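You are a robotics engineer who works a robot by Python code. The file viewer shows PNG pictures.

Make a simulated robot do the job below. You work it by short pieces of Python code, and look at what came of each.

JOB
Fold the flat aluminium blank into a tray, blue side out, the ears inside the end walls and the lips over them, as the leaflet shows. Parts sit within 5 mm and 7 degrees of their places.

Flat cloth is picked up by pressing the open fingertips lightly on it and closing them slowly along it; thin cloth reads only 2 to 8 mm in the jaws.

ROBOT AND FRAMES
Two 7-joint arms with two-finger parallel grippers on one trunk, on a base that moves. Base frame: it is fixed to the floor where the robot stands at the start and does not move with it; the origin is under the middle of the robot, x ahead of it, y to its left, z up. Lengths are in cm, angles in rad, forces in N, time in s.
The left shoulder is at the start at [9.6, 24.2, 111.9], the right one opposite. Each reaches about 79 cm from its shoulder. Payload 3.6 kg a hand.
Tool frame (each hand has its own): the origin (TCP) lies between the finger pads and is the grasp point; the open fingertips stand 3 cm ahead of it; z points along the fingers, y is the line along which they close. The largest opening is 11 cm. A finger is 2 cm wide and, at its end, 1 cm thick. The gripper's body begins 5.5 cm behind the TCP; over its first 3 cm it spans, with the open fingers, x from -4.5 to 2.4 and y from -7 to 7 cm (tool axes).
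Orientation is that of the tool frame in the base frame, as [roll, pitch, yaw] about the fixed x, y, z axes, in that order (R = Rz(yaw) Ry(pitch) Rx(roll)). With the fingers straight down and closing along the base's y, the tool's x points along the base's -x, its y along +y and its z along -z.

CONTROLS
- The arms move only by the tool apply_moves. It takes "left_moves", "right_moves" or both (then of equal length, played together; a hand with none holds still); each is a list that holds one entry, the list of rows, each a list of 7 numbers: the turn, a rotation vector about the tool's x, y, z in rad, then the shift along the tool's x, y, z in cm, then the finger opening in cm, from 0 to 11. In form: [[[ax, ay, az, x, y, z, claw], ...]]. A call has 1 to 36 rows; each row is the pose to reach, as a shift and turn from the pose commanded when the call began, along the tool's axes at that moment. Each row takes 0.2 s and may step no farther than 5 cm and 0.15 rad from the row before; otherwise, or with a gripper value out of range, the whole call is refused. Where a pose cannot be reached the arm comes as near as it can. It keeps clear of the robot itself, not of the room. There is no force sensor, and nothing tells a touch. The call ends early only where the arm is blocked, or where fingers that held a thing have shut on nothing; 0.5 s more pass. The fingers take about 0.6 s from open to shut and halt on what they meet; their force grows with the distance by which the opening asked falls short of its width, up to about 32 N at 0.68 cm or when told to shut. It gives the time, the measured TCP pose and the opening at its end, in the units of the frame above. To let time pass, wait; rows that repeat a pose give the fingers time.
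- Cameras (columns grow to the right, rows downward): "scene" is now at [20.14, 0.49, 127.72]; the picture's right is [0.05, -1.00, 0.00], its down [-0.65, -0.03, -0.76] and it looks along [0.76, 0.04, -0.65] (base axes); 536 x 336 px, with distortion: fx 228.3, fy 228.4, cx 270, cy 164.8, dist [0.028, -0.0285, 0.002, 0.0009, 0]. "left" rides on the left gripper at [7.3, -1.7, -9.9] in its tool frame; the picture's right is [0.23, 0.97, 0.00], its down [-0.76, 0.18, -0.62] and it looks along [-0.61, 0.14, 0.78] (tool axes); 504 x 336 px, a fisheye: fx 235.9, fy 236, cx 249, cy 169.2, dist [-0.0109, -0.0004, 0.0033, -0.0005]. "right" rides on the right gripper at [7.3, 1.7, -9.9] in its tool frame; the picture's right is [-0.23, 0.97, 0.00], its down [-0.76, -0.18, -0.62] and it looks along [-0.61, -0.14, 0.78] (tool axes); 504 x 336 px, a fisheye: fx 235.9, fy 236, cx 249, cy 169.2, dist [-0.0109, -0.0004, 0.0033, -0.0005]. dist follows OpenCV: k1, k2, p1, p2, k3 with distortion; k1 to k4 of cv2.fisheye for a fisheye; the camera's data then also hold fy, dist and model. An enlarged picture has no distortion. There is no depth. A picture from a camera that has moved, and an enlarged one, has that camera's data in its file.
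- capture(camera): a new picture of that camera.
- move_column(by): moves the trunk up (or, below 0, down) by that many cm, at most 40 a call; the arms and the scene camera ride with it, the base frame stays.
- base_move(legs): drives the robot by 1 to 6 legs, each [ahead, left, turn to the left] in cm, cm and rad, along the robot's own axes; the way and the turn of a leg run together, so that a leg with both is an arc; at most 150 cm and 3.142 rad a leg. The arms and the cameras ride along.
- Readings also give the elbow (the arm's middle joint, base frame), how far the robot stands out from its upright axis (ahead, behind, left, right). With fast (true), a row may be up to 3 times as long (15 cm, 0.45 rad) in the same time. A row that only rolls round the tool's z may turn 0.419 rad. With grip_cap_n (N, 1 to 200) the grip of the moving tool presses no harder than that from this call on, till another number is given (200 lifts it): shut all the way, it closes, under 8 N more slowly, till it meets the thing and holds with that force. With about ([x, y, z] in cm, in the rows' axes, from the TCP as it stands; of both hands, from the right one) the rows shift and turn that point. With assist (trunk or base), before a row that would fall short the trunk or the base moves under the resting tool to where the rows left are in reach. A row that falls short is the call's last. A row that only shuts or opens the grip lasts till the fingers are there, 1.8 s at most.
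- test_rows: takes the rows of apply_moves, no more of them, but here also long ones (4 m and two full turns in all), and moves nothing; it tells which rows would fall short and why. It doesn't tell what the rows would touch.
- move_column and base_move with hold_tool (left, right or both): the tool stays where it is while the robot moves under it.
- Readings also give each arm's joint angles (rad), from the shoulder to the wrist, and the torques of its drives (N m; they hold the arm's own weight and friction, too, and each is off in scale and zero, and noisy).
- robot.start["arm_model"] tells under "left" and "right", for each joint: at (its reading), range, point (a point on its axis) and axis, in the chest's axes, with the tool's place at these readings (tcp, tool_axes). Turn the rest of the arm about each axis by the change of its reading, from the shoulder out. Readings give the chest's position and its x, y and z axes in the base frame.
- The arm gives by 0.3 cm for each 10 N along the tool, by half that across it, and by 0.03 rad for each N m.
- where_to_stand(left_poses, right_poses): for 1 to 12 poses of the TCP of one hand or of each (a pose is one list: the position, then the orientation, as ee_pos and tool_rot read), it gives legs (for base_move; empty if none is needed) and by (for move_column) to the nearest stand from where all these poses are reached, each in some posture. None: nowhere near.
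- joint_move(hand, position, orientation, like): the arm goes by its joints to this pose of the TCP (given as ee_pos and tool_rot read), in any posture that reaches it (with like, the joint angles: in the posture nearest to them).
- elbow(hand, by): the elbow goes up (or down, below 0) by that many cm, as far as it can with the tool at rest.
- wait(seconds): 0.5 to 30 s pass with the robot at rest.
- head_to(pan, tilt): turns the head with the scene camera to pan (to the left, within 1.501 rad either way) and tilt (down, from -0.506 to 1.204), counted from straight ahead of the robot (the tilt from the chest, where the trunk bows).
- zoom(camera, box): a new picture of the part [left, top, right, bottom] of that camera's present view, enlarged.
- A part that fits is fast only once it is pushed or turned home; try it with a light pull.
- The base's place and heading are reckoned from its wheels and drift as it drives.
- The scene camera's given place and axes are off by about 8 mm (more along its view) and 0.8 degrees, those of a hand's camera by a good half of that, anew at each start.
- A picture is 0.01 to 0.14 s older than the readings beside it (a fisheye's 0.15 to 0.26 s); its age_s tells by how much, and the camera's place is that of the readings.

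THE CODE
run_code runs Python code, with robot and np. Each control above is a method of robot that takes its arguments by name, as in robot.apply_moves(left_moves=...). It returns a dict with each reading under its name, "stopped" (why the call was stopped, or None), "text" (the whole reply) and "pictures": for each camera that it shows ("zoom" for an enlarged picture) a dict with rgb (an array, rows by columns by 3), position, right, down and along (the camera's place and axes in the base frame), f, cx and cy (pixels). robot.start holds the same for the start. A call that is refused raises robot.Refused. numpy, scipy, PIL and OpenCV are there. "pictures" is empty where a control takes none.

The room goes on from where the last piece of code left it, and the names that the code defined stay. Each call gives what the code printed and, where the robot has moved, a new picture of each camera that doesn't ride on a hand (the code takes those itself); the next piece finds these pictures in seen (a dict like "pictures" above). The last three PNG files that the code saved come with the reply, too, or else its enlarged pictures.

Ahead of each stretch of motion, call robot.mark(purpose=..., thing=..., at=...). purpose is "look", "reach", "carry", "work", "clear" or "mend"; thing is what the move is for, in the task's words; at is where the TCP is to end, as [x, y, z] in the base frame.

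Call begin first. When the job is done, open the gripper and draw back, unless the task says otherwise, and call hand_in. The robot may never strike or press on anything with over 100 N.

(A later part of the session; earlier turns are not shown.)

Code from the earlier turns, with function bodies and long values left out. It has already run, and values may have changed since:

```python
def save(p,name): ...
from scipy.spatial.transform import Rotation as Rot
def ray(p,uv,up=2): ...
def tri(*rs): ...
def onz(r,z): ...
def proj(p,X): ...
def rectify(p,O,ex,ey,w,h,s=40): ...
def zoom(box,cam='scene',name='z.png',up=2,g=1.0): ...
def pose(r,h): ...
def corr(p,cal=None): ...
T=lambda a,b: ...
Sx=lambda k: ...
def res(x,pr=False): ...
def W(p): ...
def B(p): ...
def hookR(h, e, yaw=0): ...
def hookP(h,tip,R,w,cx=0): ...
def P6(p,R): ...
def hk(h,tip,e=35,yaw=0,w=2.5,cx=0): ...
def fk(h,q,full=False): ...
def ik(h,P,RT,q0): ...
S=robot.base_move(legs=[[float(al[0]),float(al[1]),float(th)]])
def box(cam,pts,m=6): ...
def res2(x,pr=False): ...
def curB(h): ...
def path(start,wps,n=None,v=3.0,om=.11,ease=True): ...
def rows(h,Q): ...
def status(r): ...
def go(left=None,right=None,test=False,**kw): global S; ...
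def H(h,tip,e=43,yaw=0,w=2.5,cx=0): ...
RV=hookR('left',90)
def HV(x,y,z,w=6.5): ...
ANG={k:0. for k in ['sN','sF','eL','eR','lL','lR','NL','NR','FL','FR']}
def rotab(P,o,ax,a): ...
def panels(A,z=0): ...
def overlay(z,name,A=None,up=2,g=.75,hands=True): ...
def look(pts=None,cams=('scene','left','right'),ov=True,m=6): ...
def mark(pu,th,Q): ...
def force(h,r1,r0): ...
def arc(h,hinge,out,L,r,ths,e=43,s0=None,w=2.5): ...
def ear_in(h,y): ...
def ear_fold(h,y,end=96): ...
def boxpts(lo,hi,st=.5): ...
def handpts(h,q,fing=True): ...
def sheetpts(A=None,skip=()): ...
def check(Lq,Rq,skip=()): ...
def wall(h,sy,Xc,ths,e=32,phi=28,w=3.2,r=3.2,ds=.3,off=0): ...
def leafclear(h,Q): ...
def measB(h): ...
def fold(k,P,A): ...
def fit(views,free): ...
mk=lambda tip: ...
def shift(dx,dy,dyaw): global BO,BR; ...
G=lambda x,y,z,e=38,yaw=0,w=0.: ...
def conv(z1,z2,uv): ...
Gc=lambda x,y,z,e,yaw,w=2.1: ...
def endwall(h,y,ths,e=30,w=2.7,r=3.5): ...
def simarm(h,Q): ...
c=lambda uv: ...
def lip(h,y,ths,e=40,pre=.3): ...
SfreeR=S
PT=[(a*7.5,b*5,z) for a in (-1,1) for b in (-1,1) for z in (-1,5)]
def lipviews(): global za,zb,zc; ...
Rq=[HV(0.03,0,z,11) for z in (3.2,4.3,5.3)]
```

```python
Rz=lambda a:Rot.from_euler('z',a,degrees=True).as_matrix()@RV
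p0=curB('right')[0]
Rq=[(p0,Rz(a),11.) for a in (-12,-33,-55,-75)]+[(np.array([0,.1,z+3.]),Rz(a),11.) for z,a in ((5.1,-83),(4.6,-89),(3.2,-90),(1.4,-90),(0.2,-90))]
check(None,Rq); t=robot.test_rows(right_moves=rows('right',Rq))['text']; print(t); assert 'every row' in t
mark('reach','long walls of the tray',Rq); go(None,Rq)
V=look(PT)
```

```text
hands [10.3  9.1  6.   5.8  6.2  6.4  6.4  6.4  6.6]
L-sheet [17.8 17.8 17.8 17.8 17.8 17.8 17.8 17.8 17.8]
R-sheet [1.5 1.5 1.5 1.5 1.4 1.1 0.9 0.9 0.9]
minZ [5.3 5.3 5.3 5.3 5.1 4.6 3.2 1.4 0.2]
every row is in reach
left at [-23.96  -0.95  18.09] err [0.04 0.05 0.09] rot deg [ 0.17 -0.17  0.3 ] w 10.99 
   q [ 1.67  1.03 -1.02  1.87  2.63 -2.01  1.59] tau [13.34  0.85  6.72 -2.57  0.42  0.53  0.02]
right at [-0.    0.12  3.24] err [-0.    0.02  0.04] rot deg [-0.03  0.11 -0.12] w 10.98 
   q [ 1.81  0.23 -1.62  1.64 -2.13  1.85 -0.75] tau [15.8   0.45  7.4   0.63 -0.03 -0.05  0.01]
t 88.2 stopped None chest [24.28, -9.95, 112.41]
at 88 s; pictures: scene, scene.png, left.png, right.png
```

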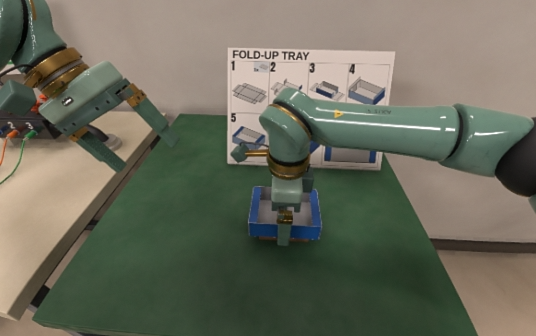

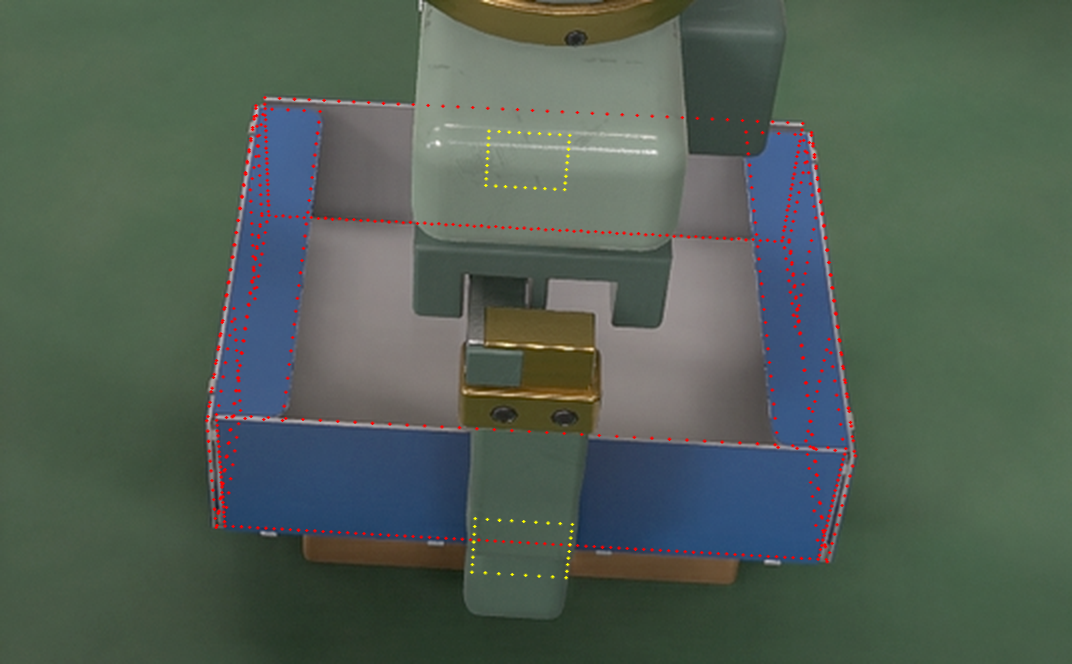

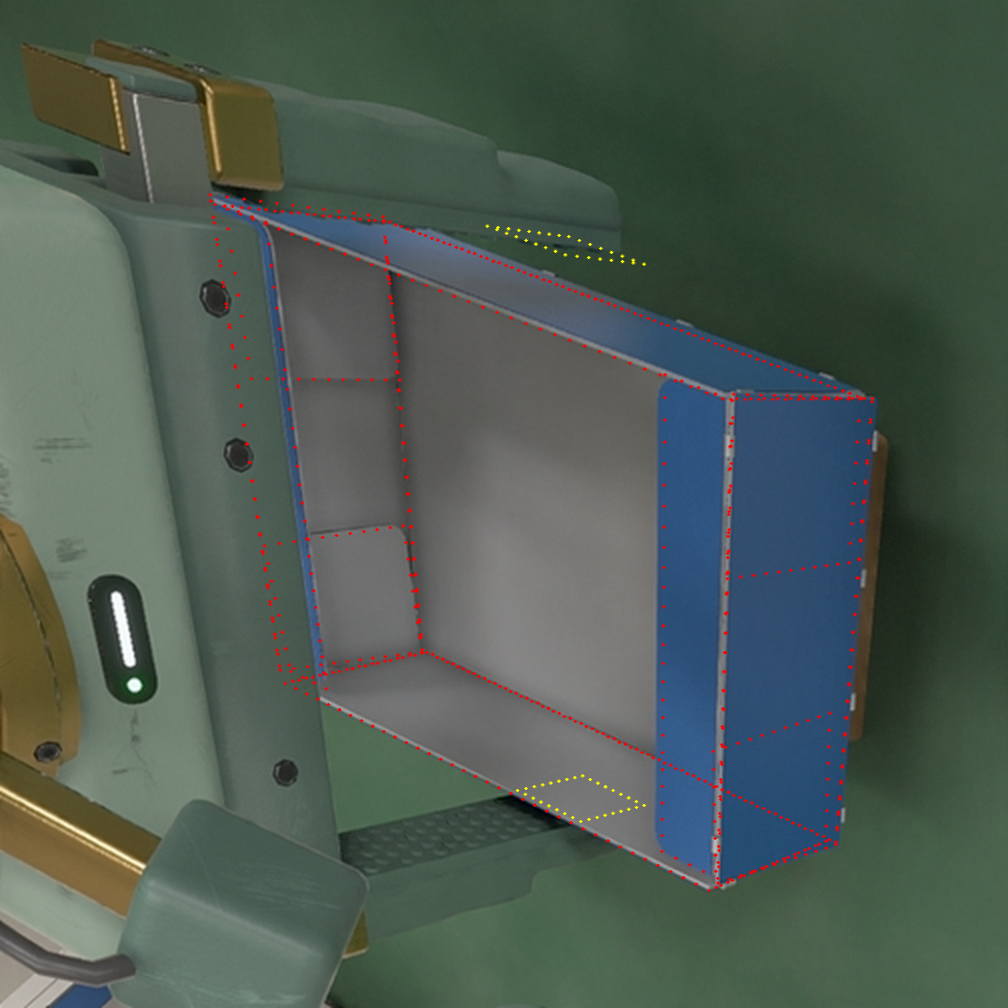

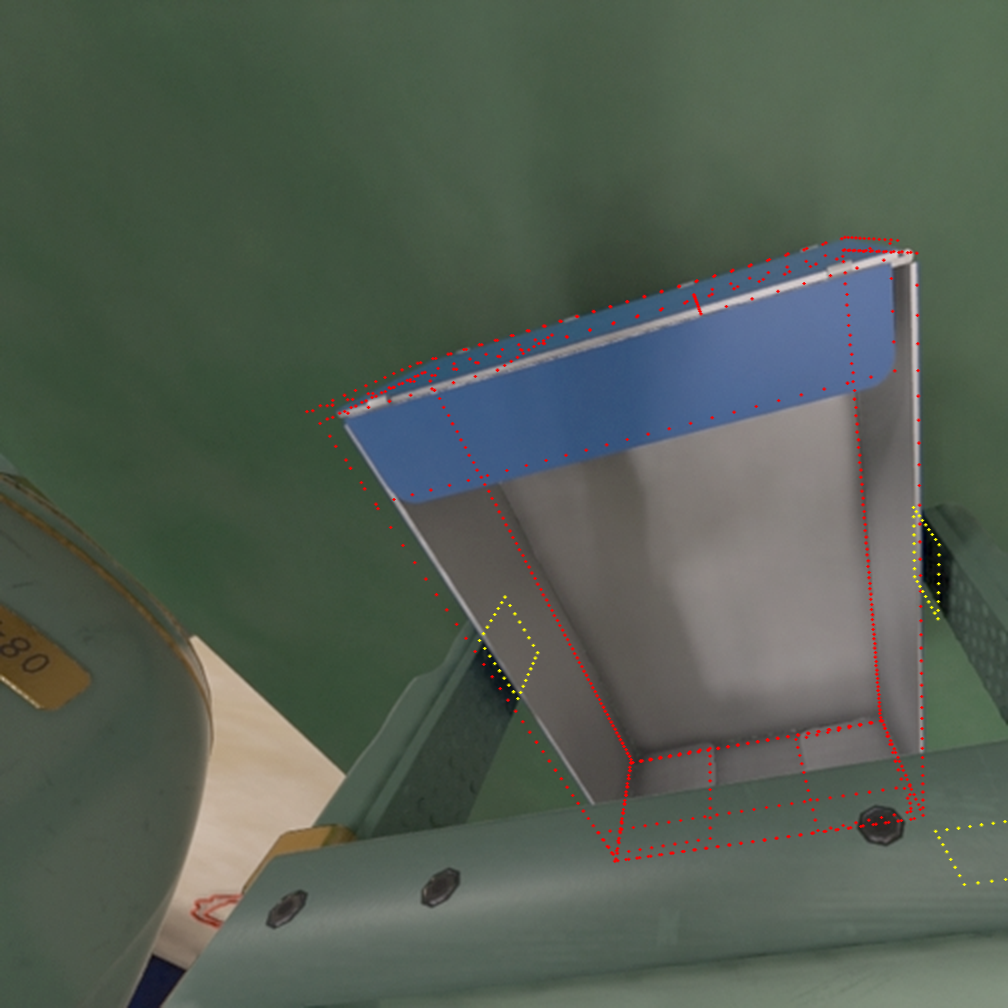

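```python
p,R,w=curB('right')
Rq=[(p,R,10.0),(p-[0,.05,0],R,9.4),(p-[0,.05,0],R,8.7)]
mark('work','square the long walls',Rq); go(None,Rq,grip_cap_n=14); ANG['sF']=90
V=look(PT,ov=False)
```

```text
left at [-23.94  -0.97  18.08] err [0.06 0.03 0.08] rot deg [ 0.17 -0.17  0.3 ] w 10.99 
   q [ 1.67  1.03 -1.02  1.87  2.63 -2.    1.59] tau [12.84  0.63  6.85 -2.6   0.42  0.52  0.09]
right at [0.03 0.05 3.24] err [0.03 0.   0.04] rot deg [-0.26  0.11 -0.12] w 9.06 
   q [ 1.81  0.23 -1.62  1.63 -2.13  1.85 -0.75] tau [15.39 -0.25  7.14  1.15  0.21  0.14  0.03]
t 89.9 stopped None chest [24.27, -9.96, 112.41]
at 90 s; pictures: scene, scene.png, left.png, right.png
```

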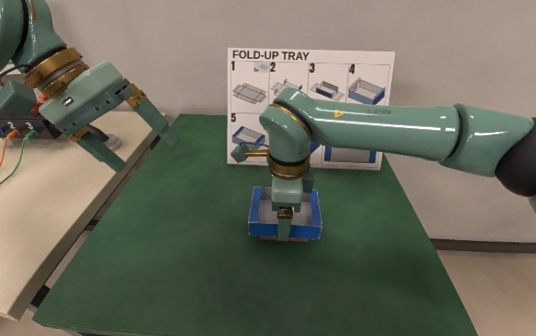

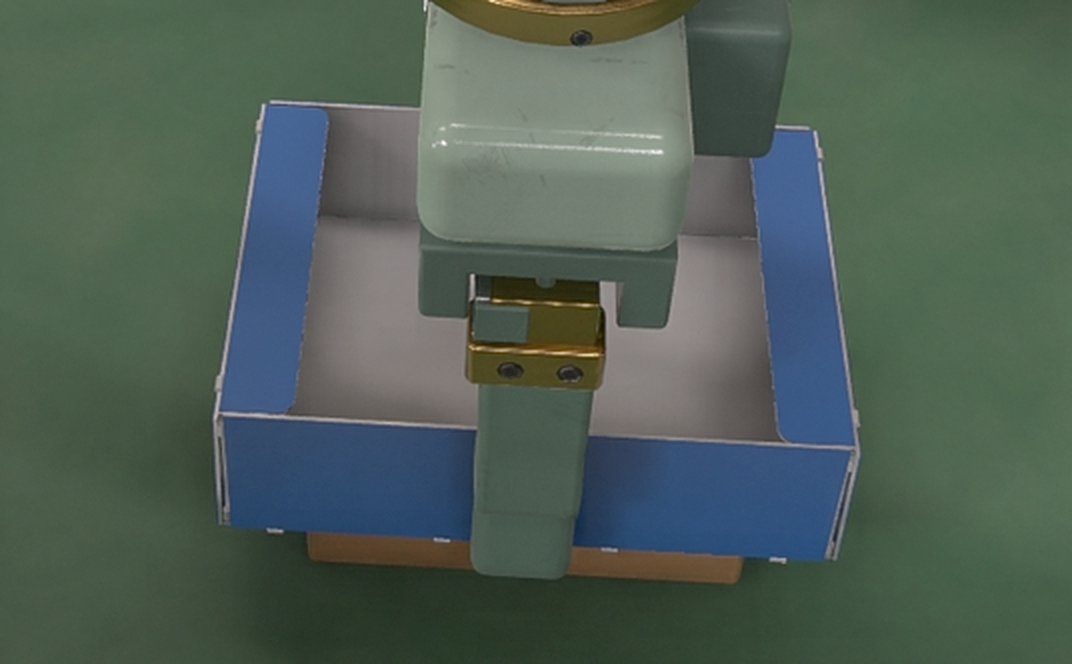

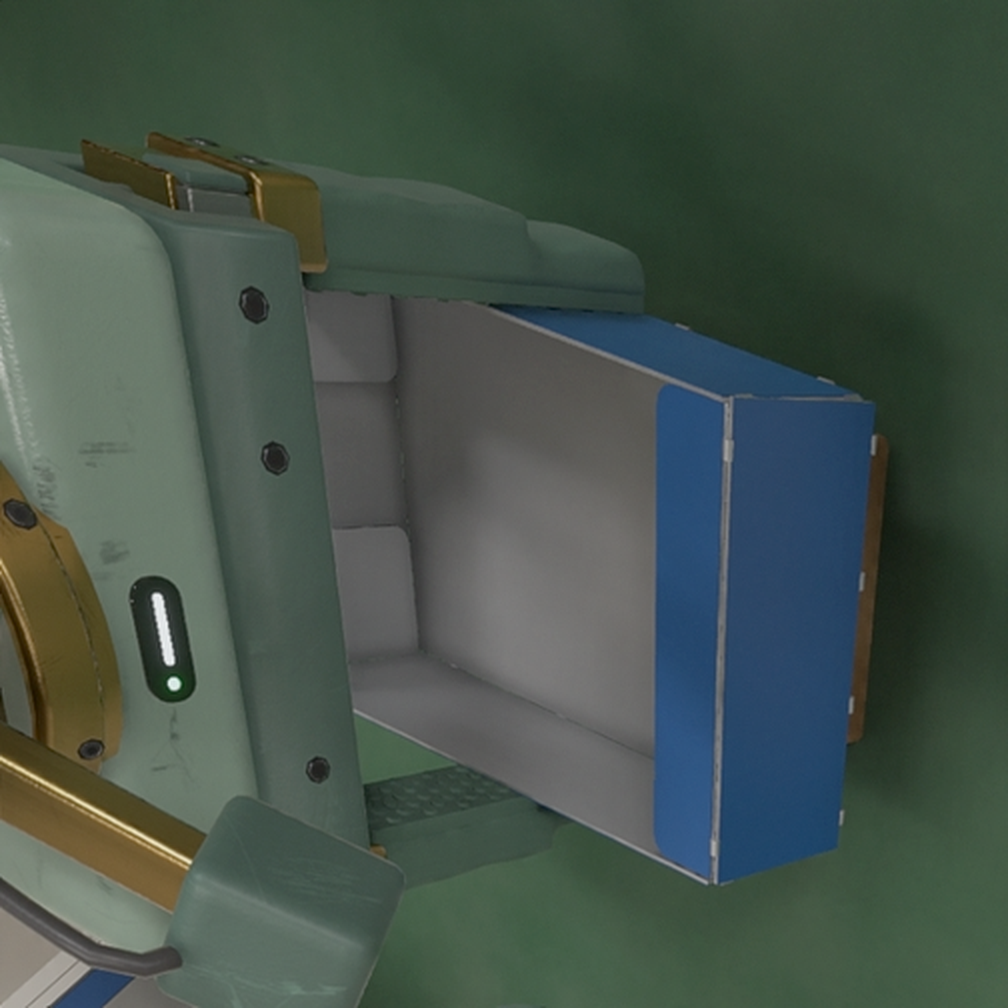

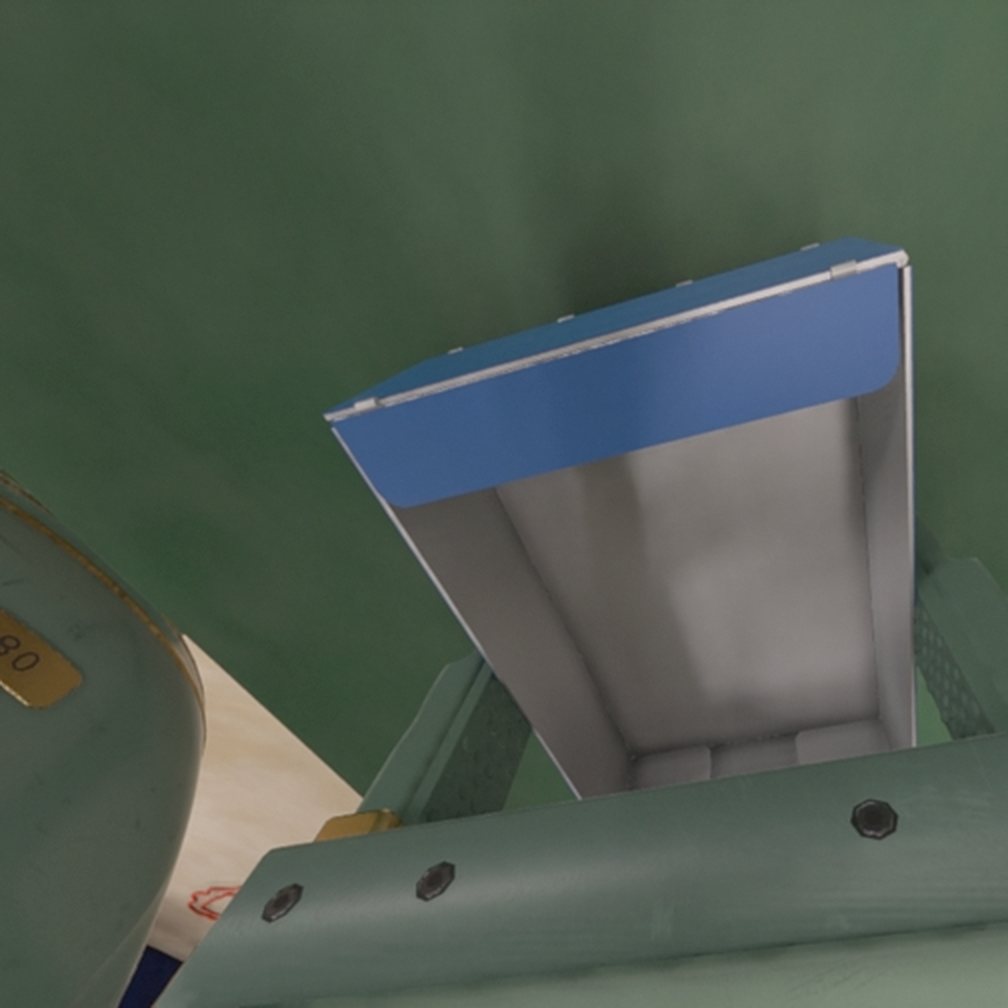

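```python
p,R,w=curB('right')
Rq=[(p,R,11.)]
Rq+=path(Rq[-1],[(p+[0,0,6.5],R,11.),(np.array([8,-1,16.]),Rz(-80),11.),(np.array([19,-3,20.]),Rz(-60),11.)],n=11)
check(None,Rq); t=robot.test_rows(right_moves=rows('right',Rq))['text']; print(t); assert 'every row' in t
mark('clear','tray',Rq); go(None,Rq)
for k in ANG: ANG[k]=90.
V=look(PT)
```

```text
hands [ 6.6  6.4  6.4  6.4  7.9 11.1 14.4 17.1 19.9 22.6 25.  26.9]
L-sheet [17.8 17.8 17.8 17.8 17.8 17.8 17.8 17.8 17.8 17.8 17.8 17.8]
R-sheet [ 1.   1.   1.2  3.1  5.2  7.1  8.8 10.2 11.7 13.2 14.5 15.6]
minZ [ 0.2  2.1  4.5  6.8  9.  10.9 12.3 12.3 12.3 12.3 12.3 12.3]
every row is in reach
left at [-23.94  -0.96  18.08] err [0.06 0.04 0.08] rot deg [ 0.17 -0.17  0.3 ] w 10.99 
   q [ 1.67  1.03 -1.02  1.87  2.63 -2.01  1.59] tau [13.56  0.2   6.39 -2.53  0.4   0.43  0.09]
right at [19.16 -3.06 20.  ] err [ 0.16 -0.06 -0.  ] rot deg [-0.32  0.48 -0.16] w 11.0 
   q [ 2.25  0.8  -1.62  1.91 -1.9   2.14 -1.69] tau [13.05 -2.48  6.74 -1.77  0.08  0.01 -0.03]
t 93.0 stopped None chest [24.3, -9.97, 112.37]
at 93 s; pictures: scene, scene.png, left.png, right.png
```

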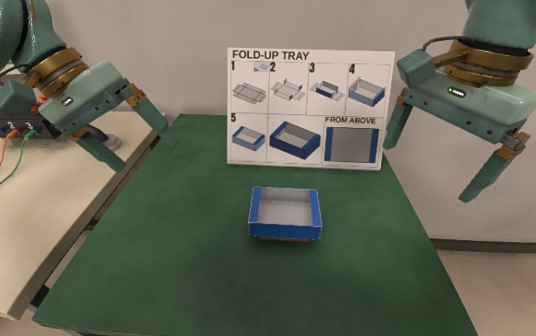

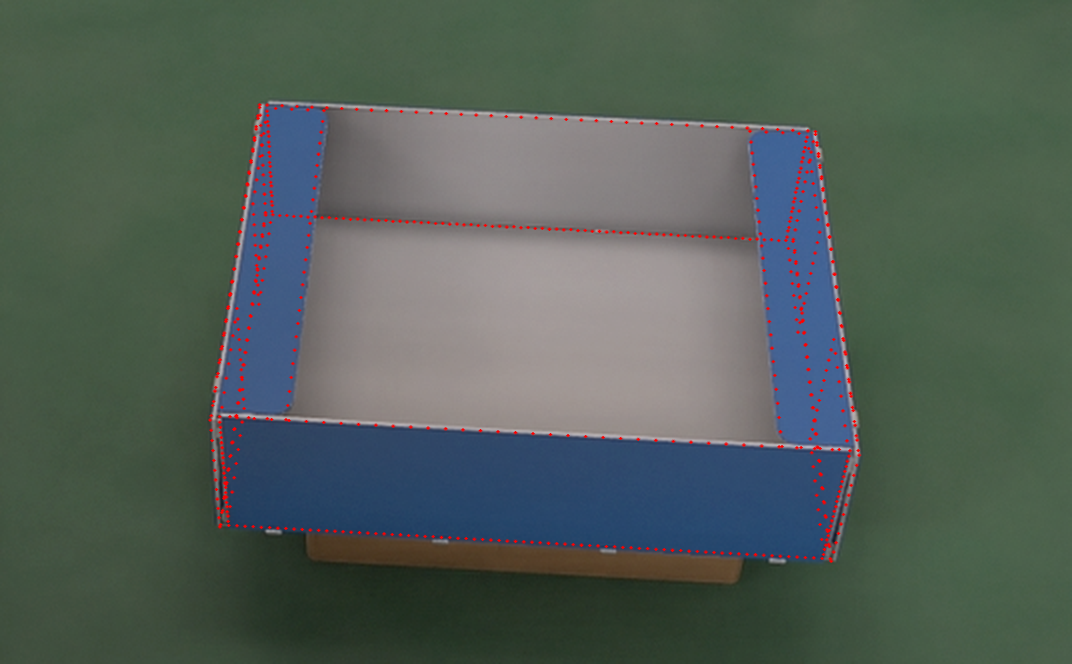

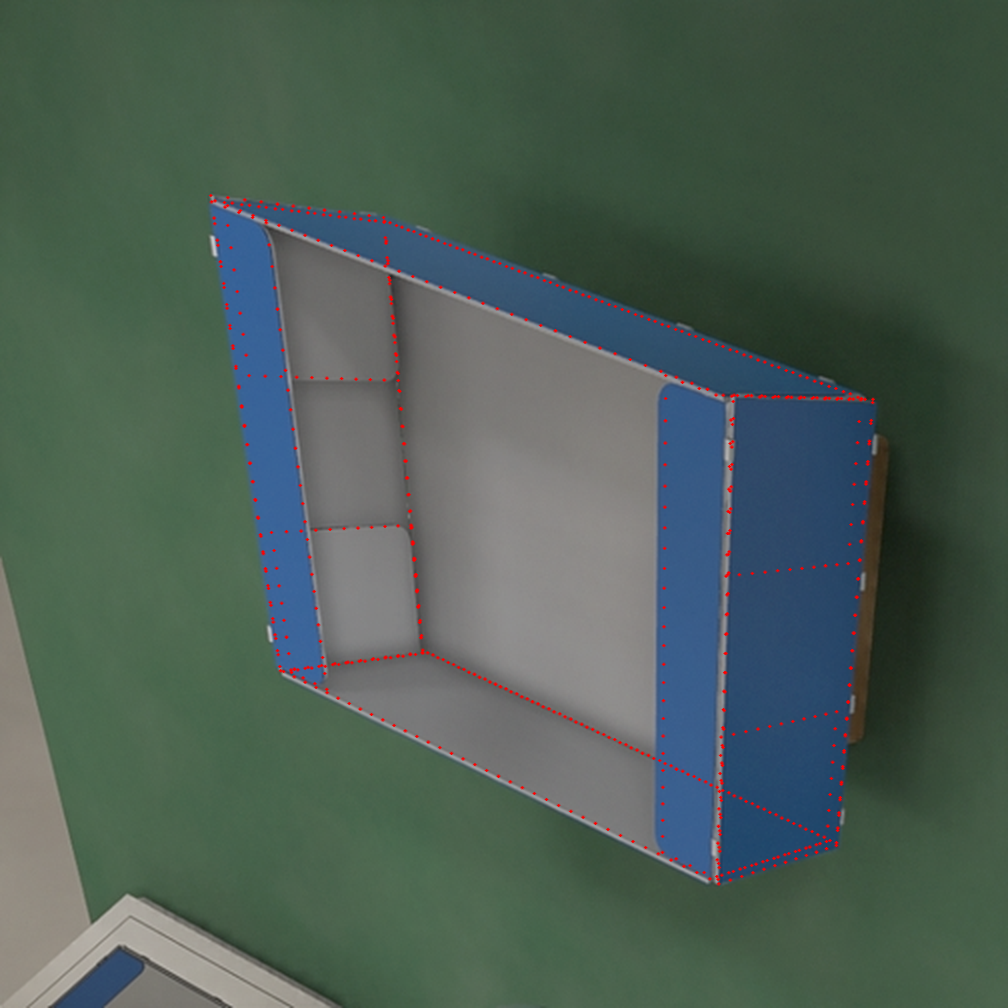

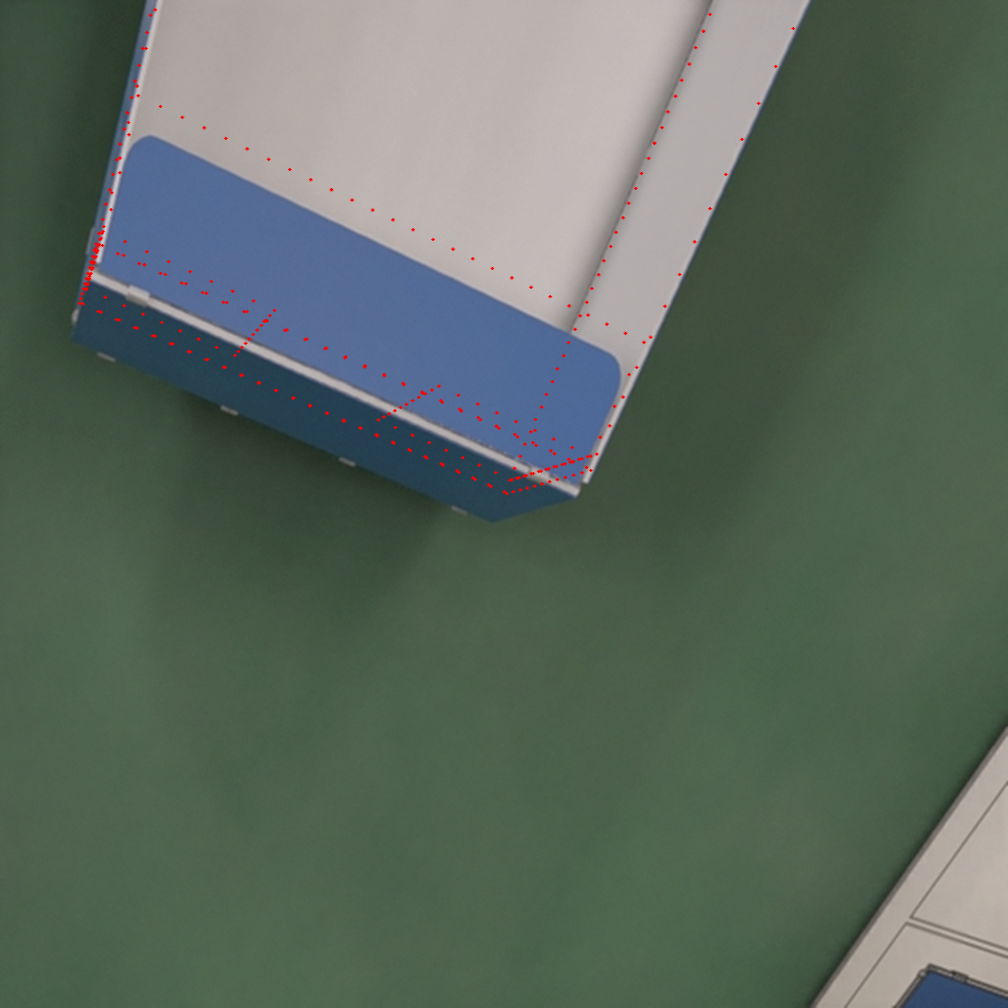

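Request:
hand_in()

```text
Handed in.
```

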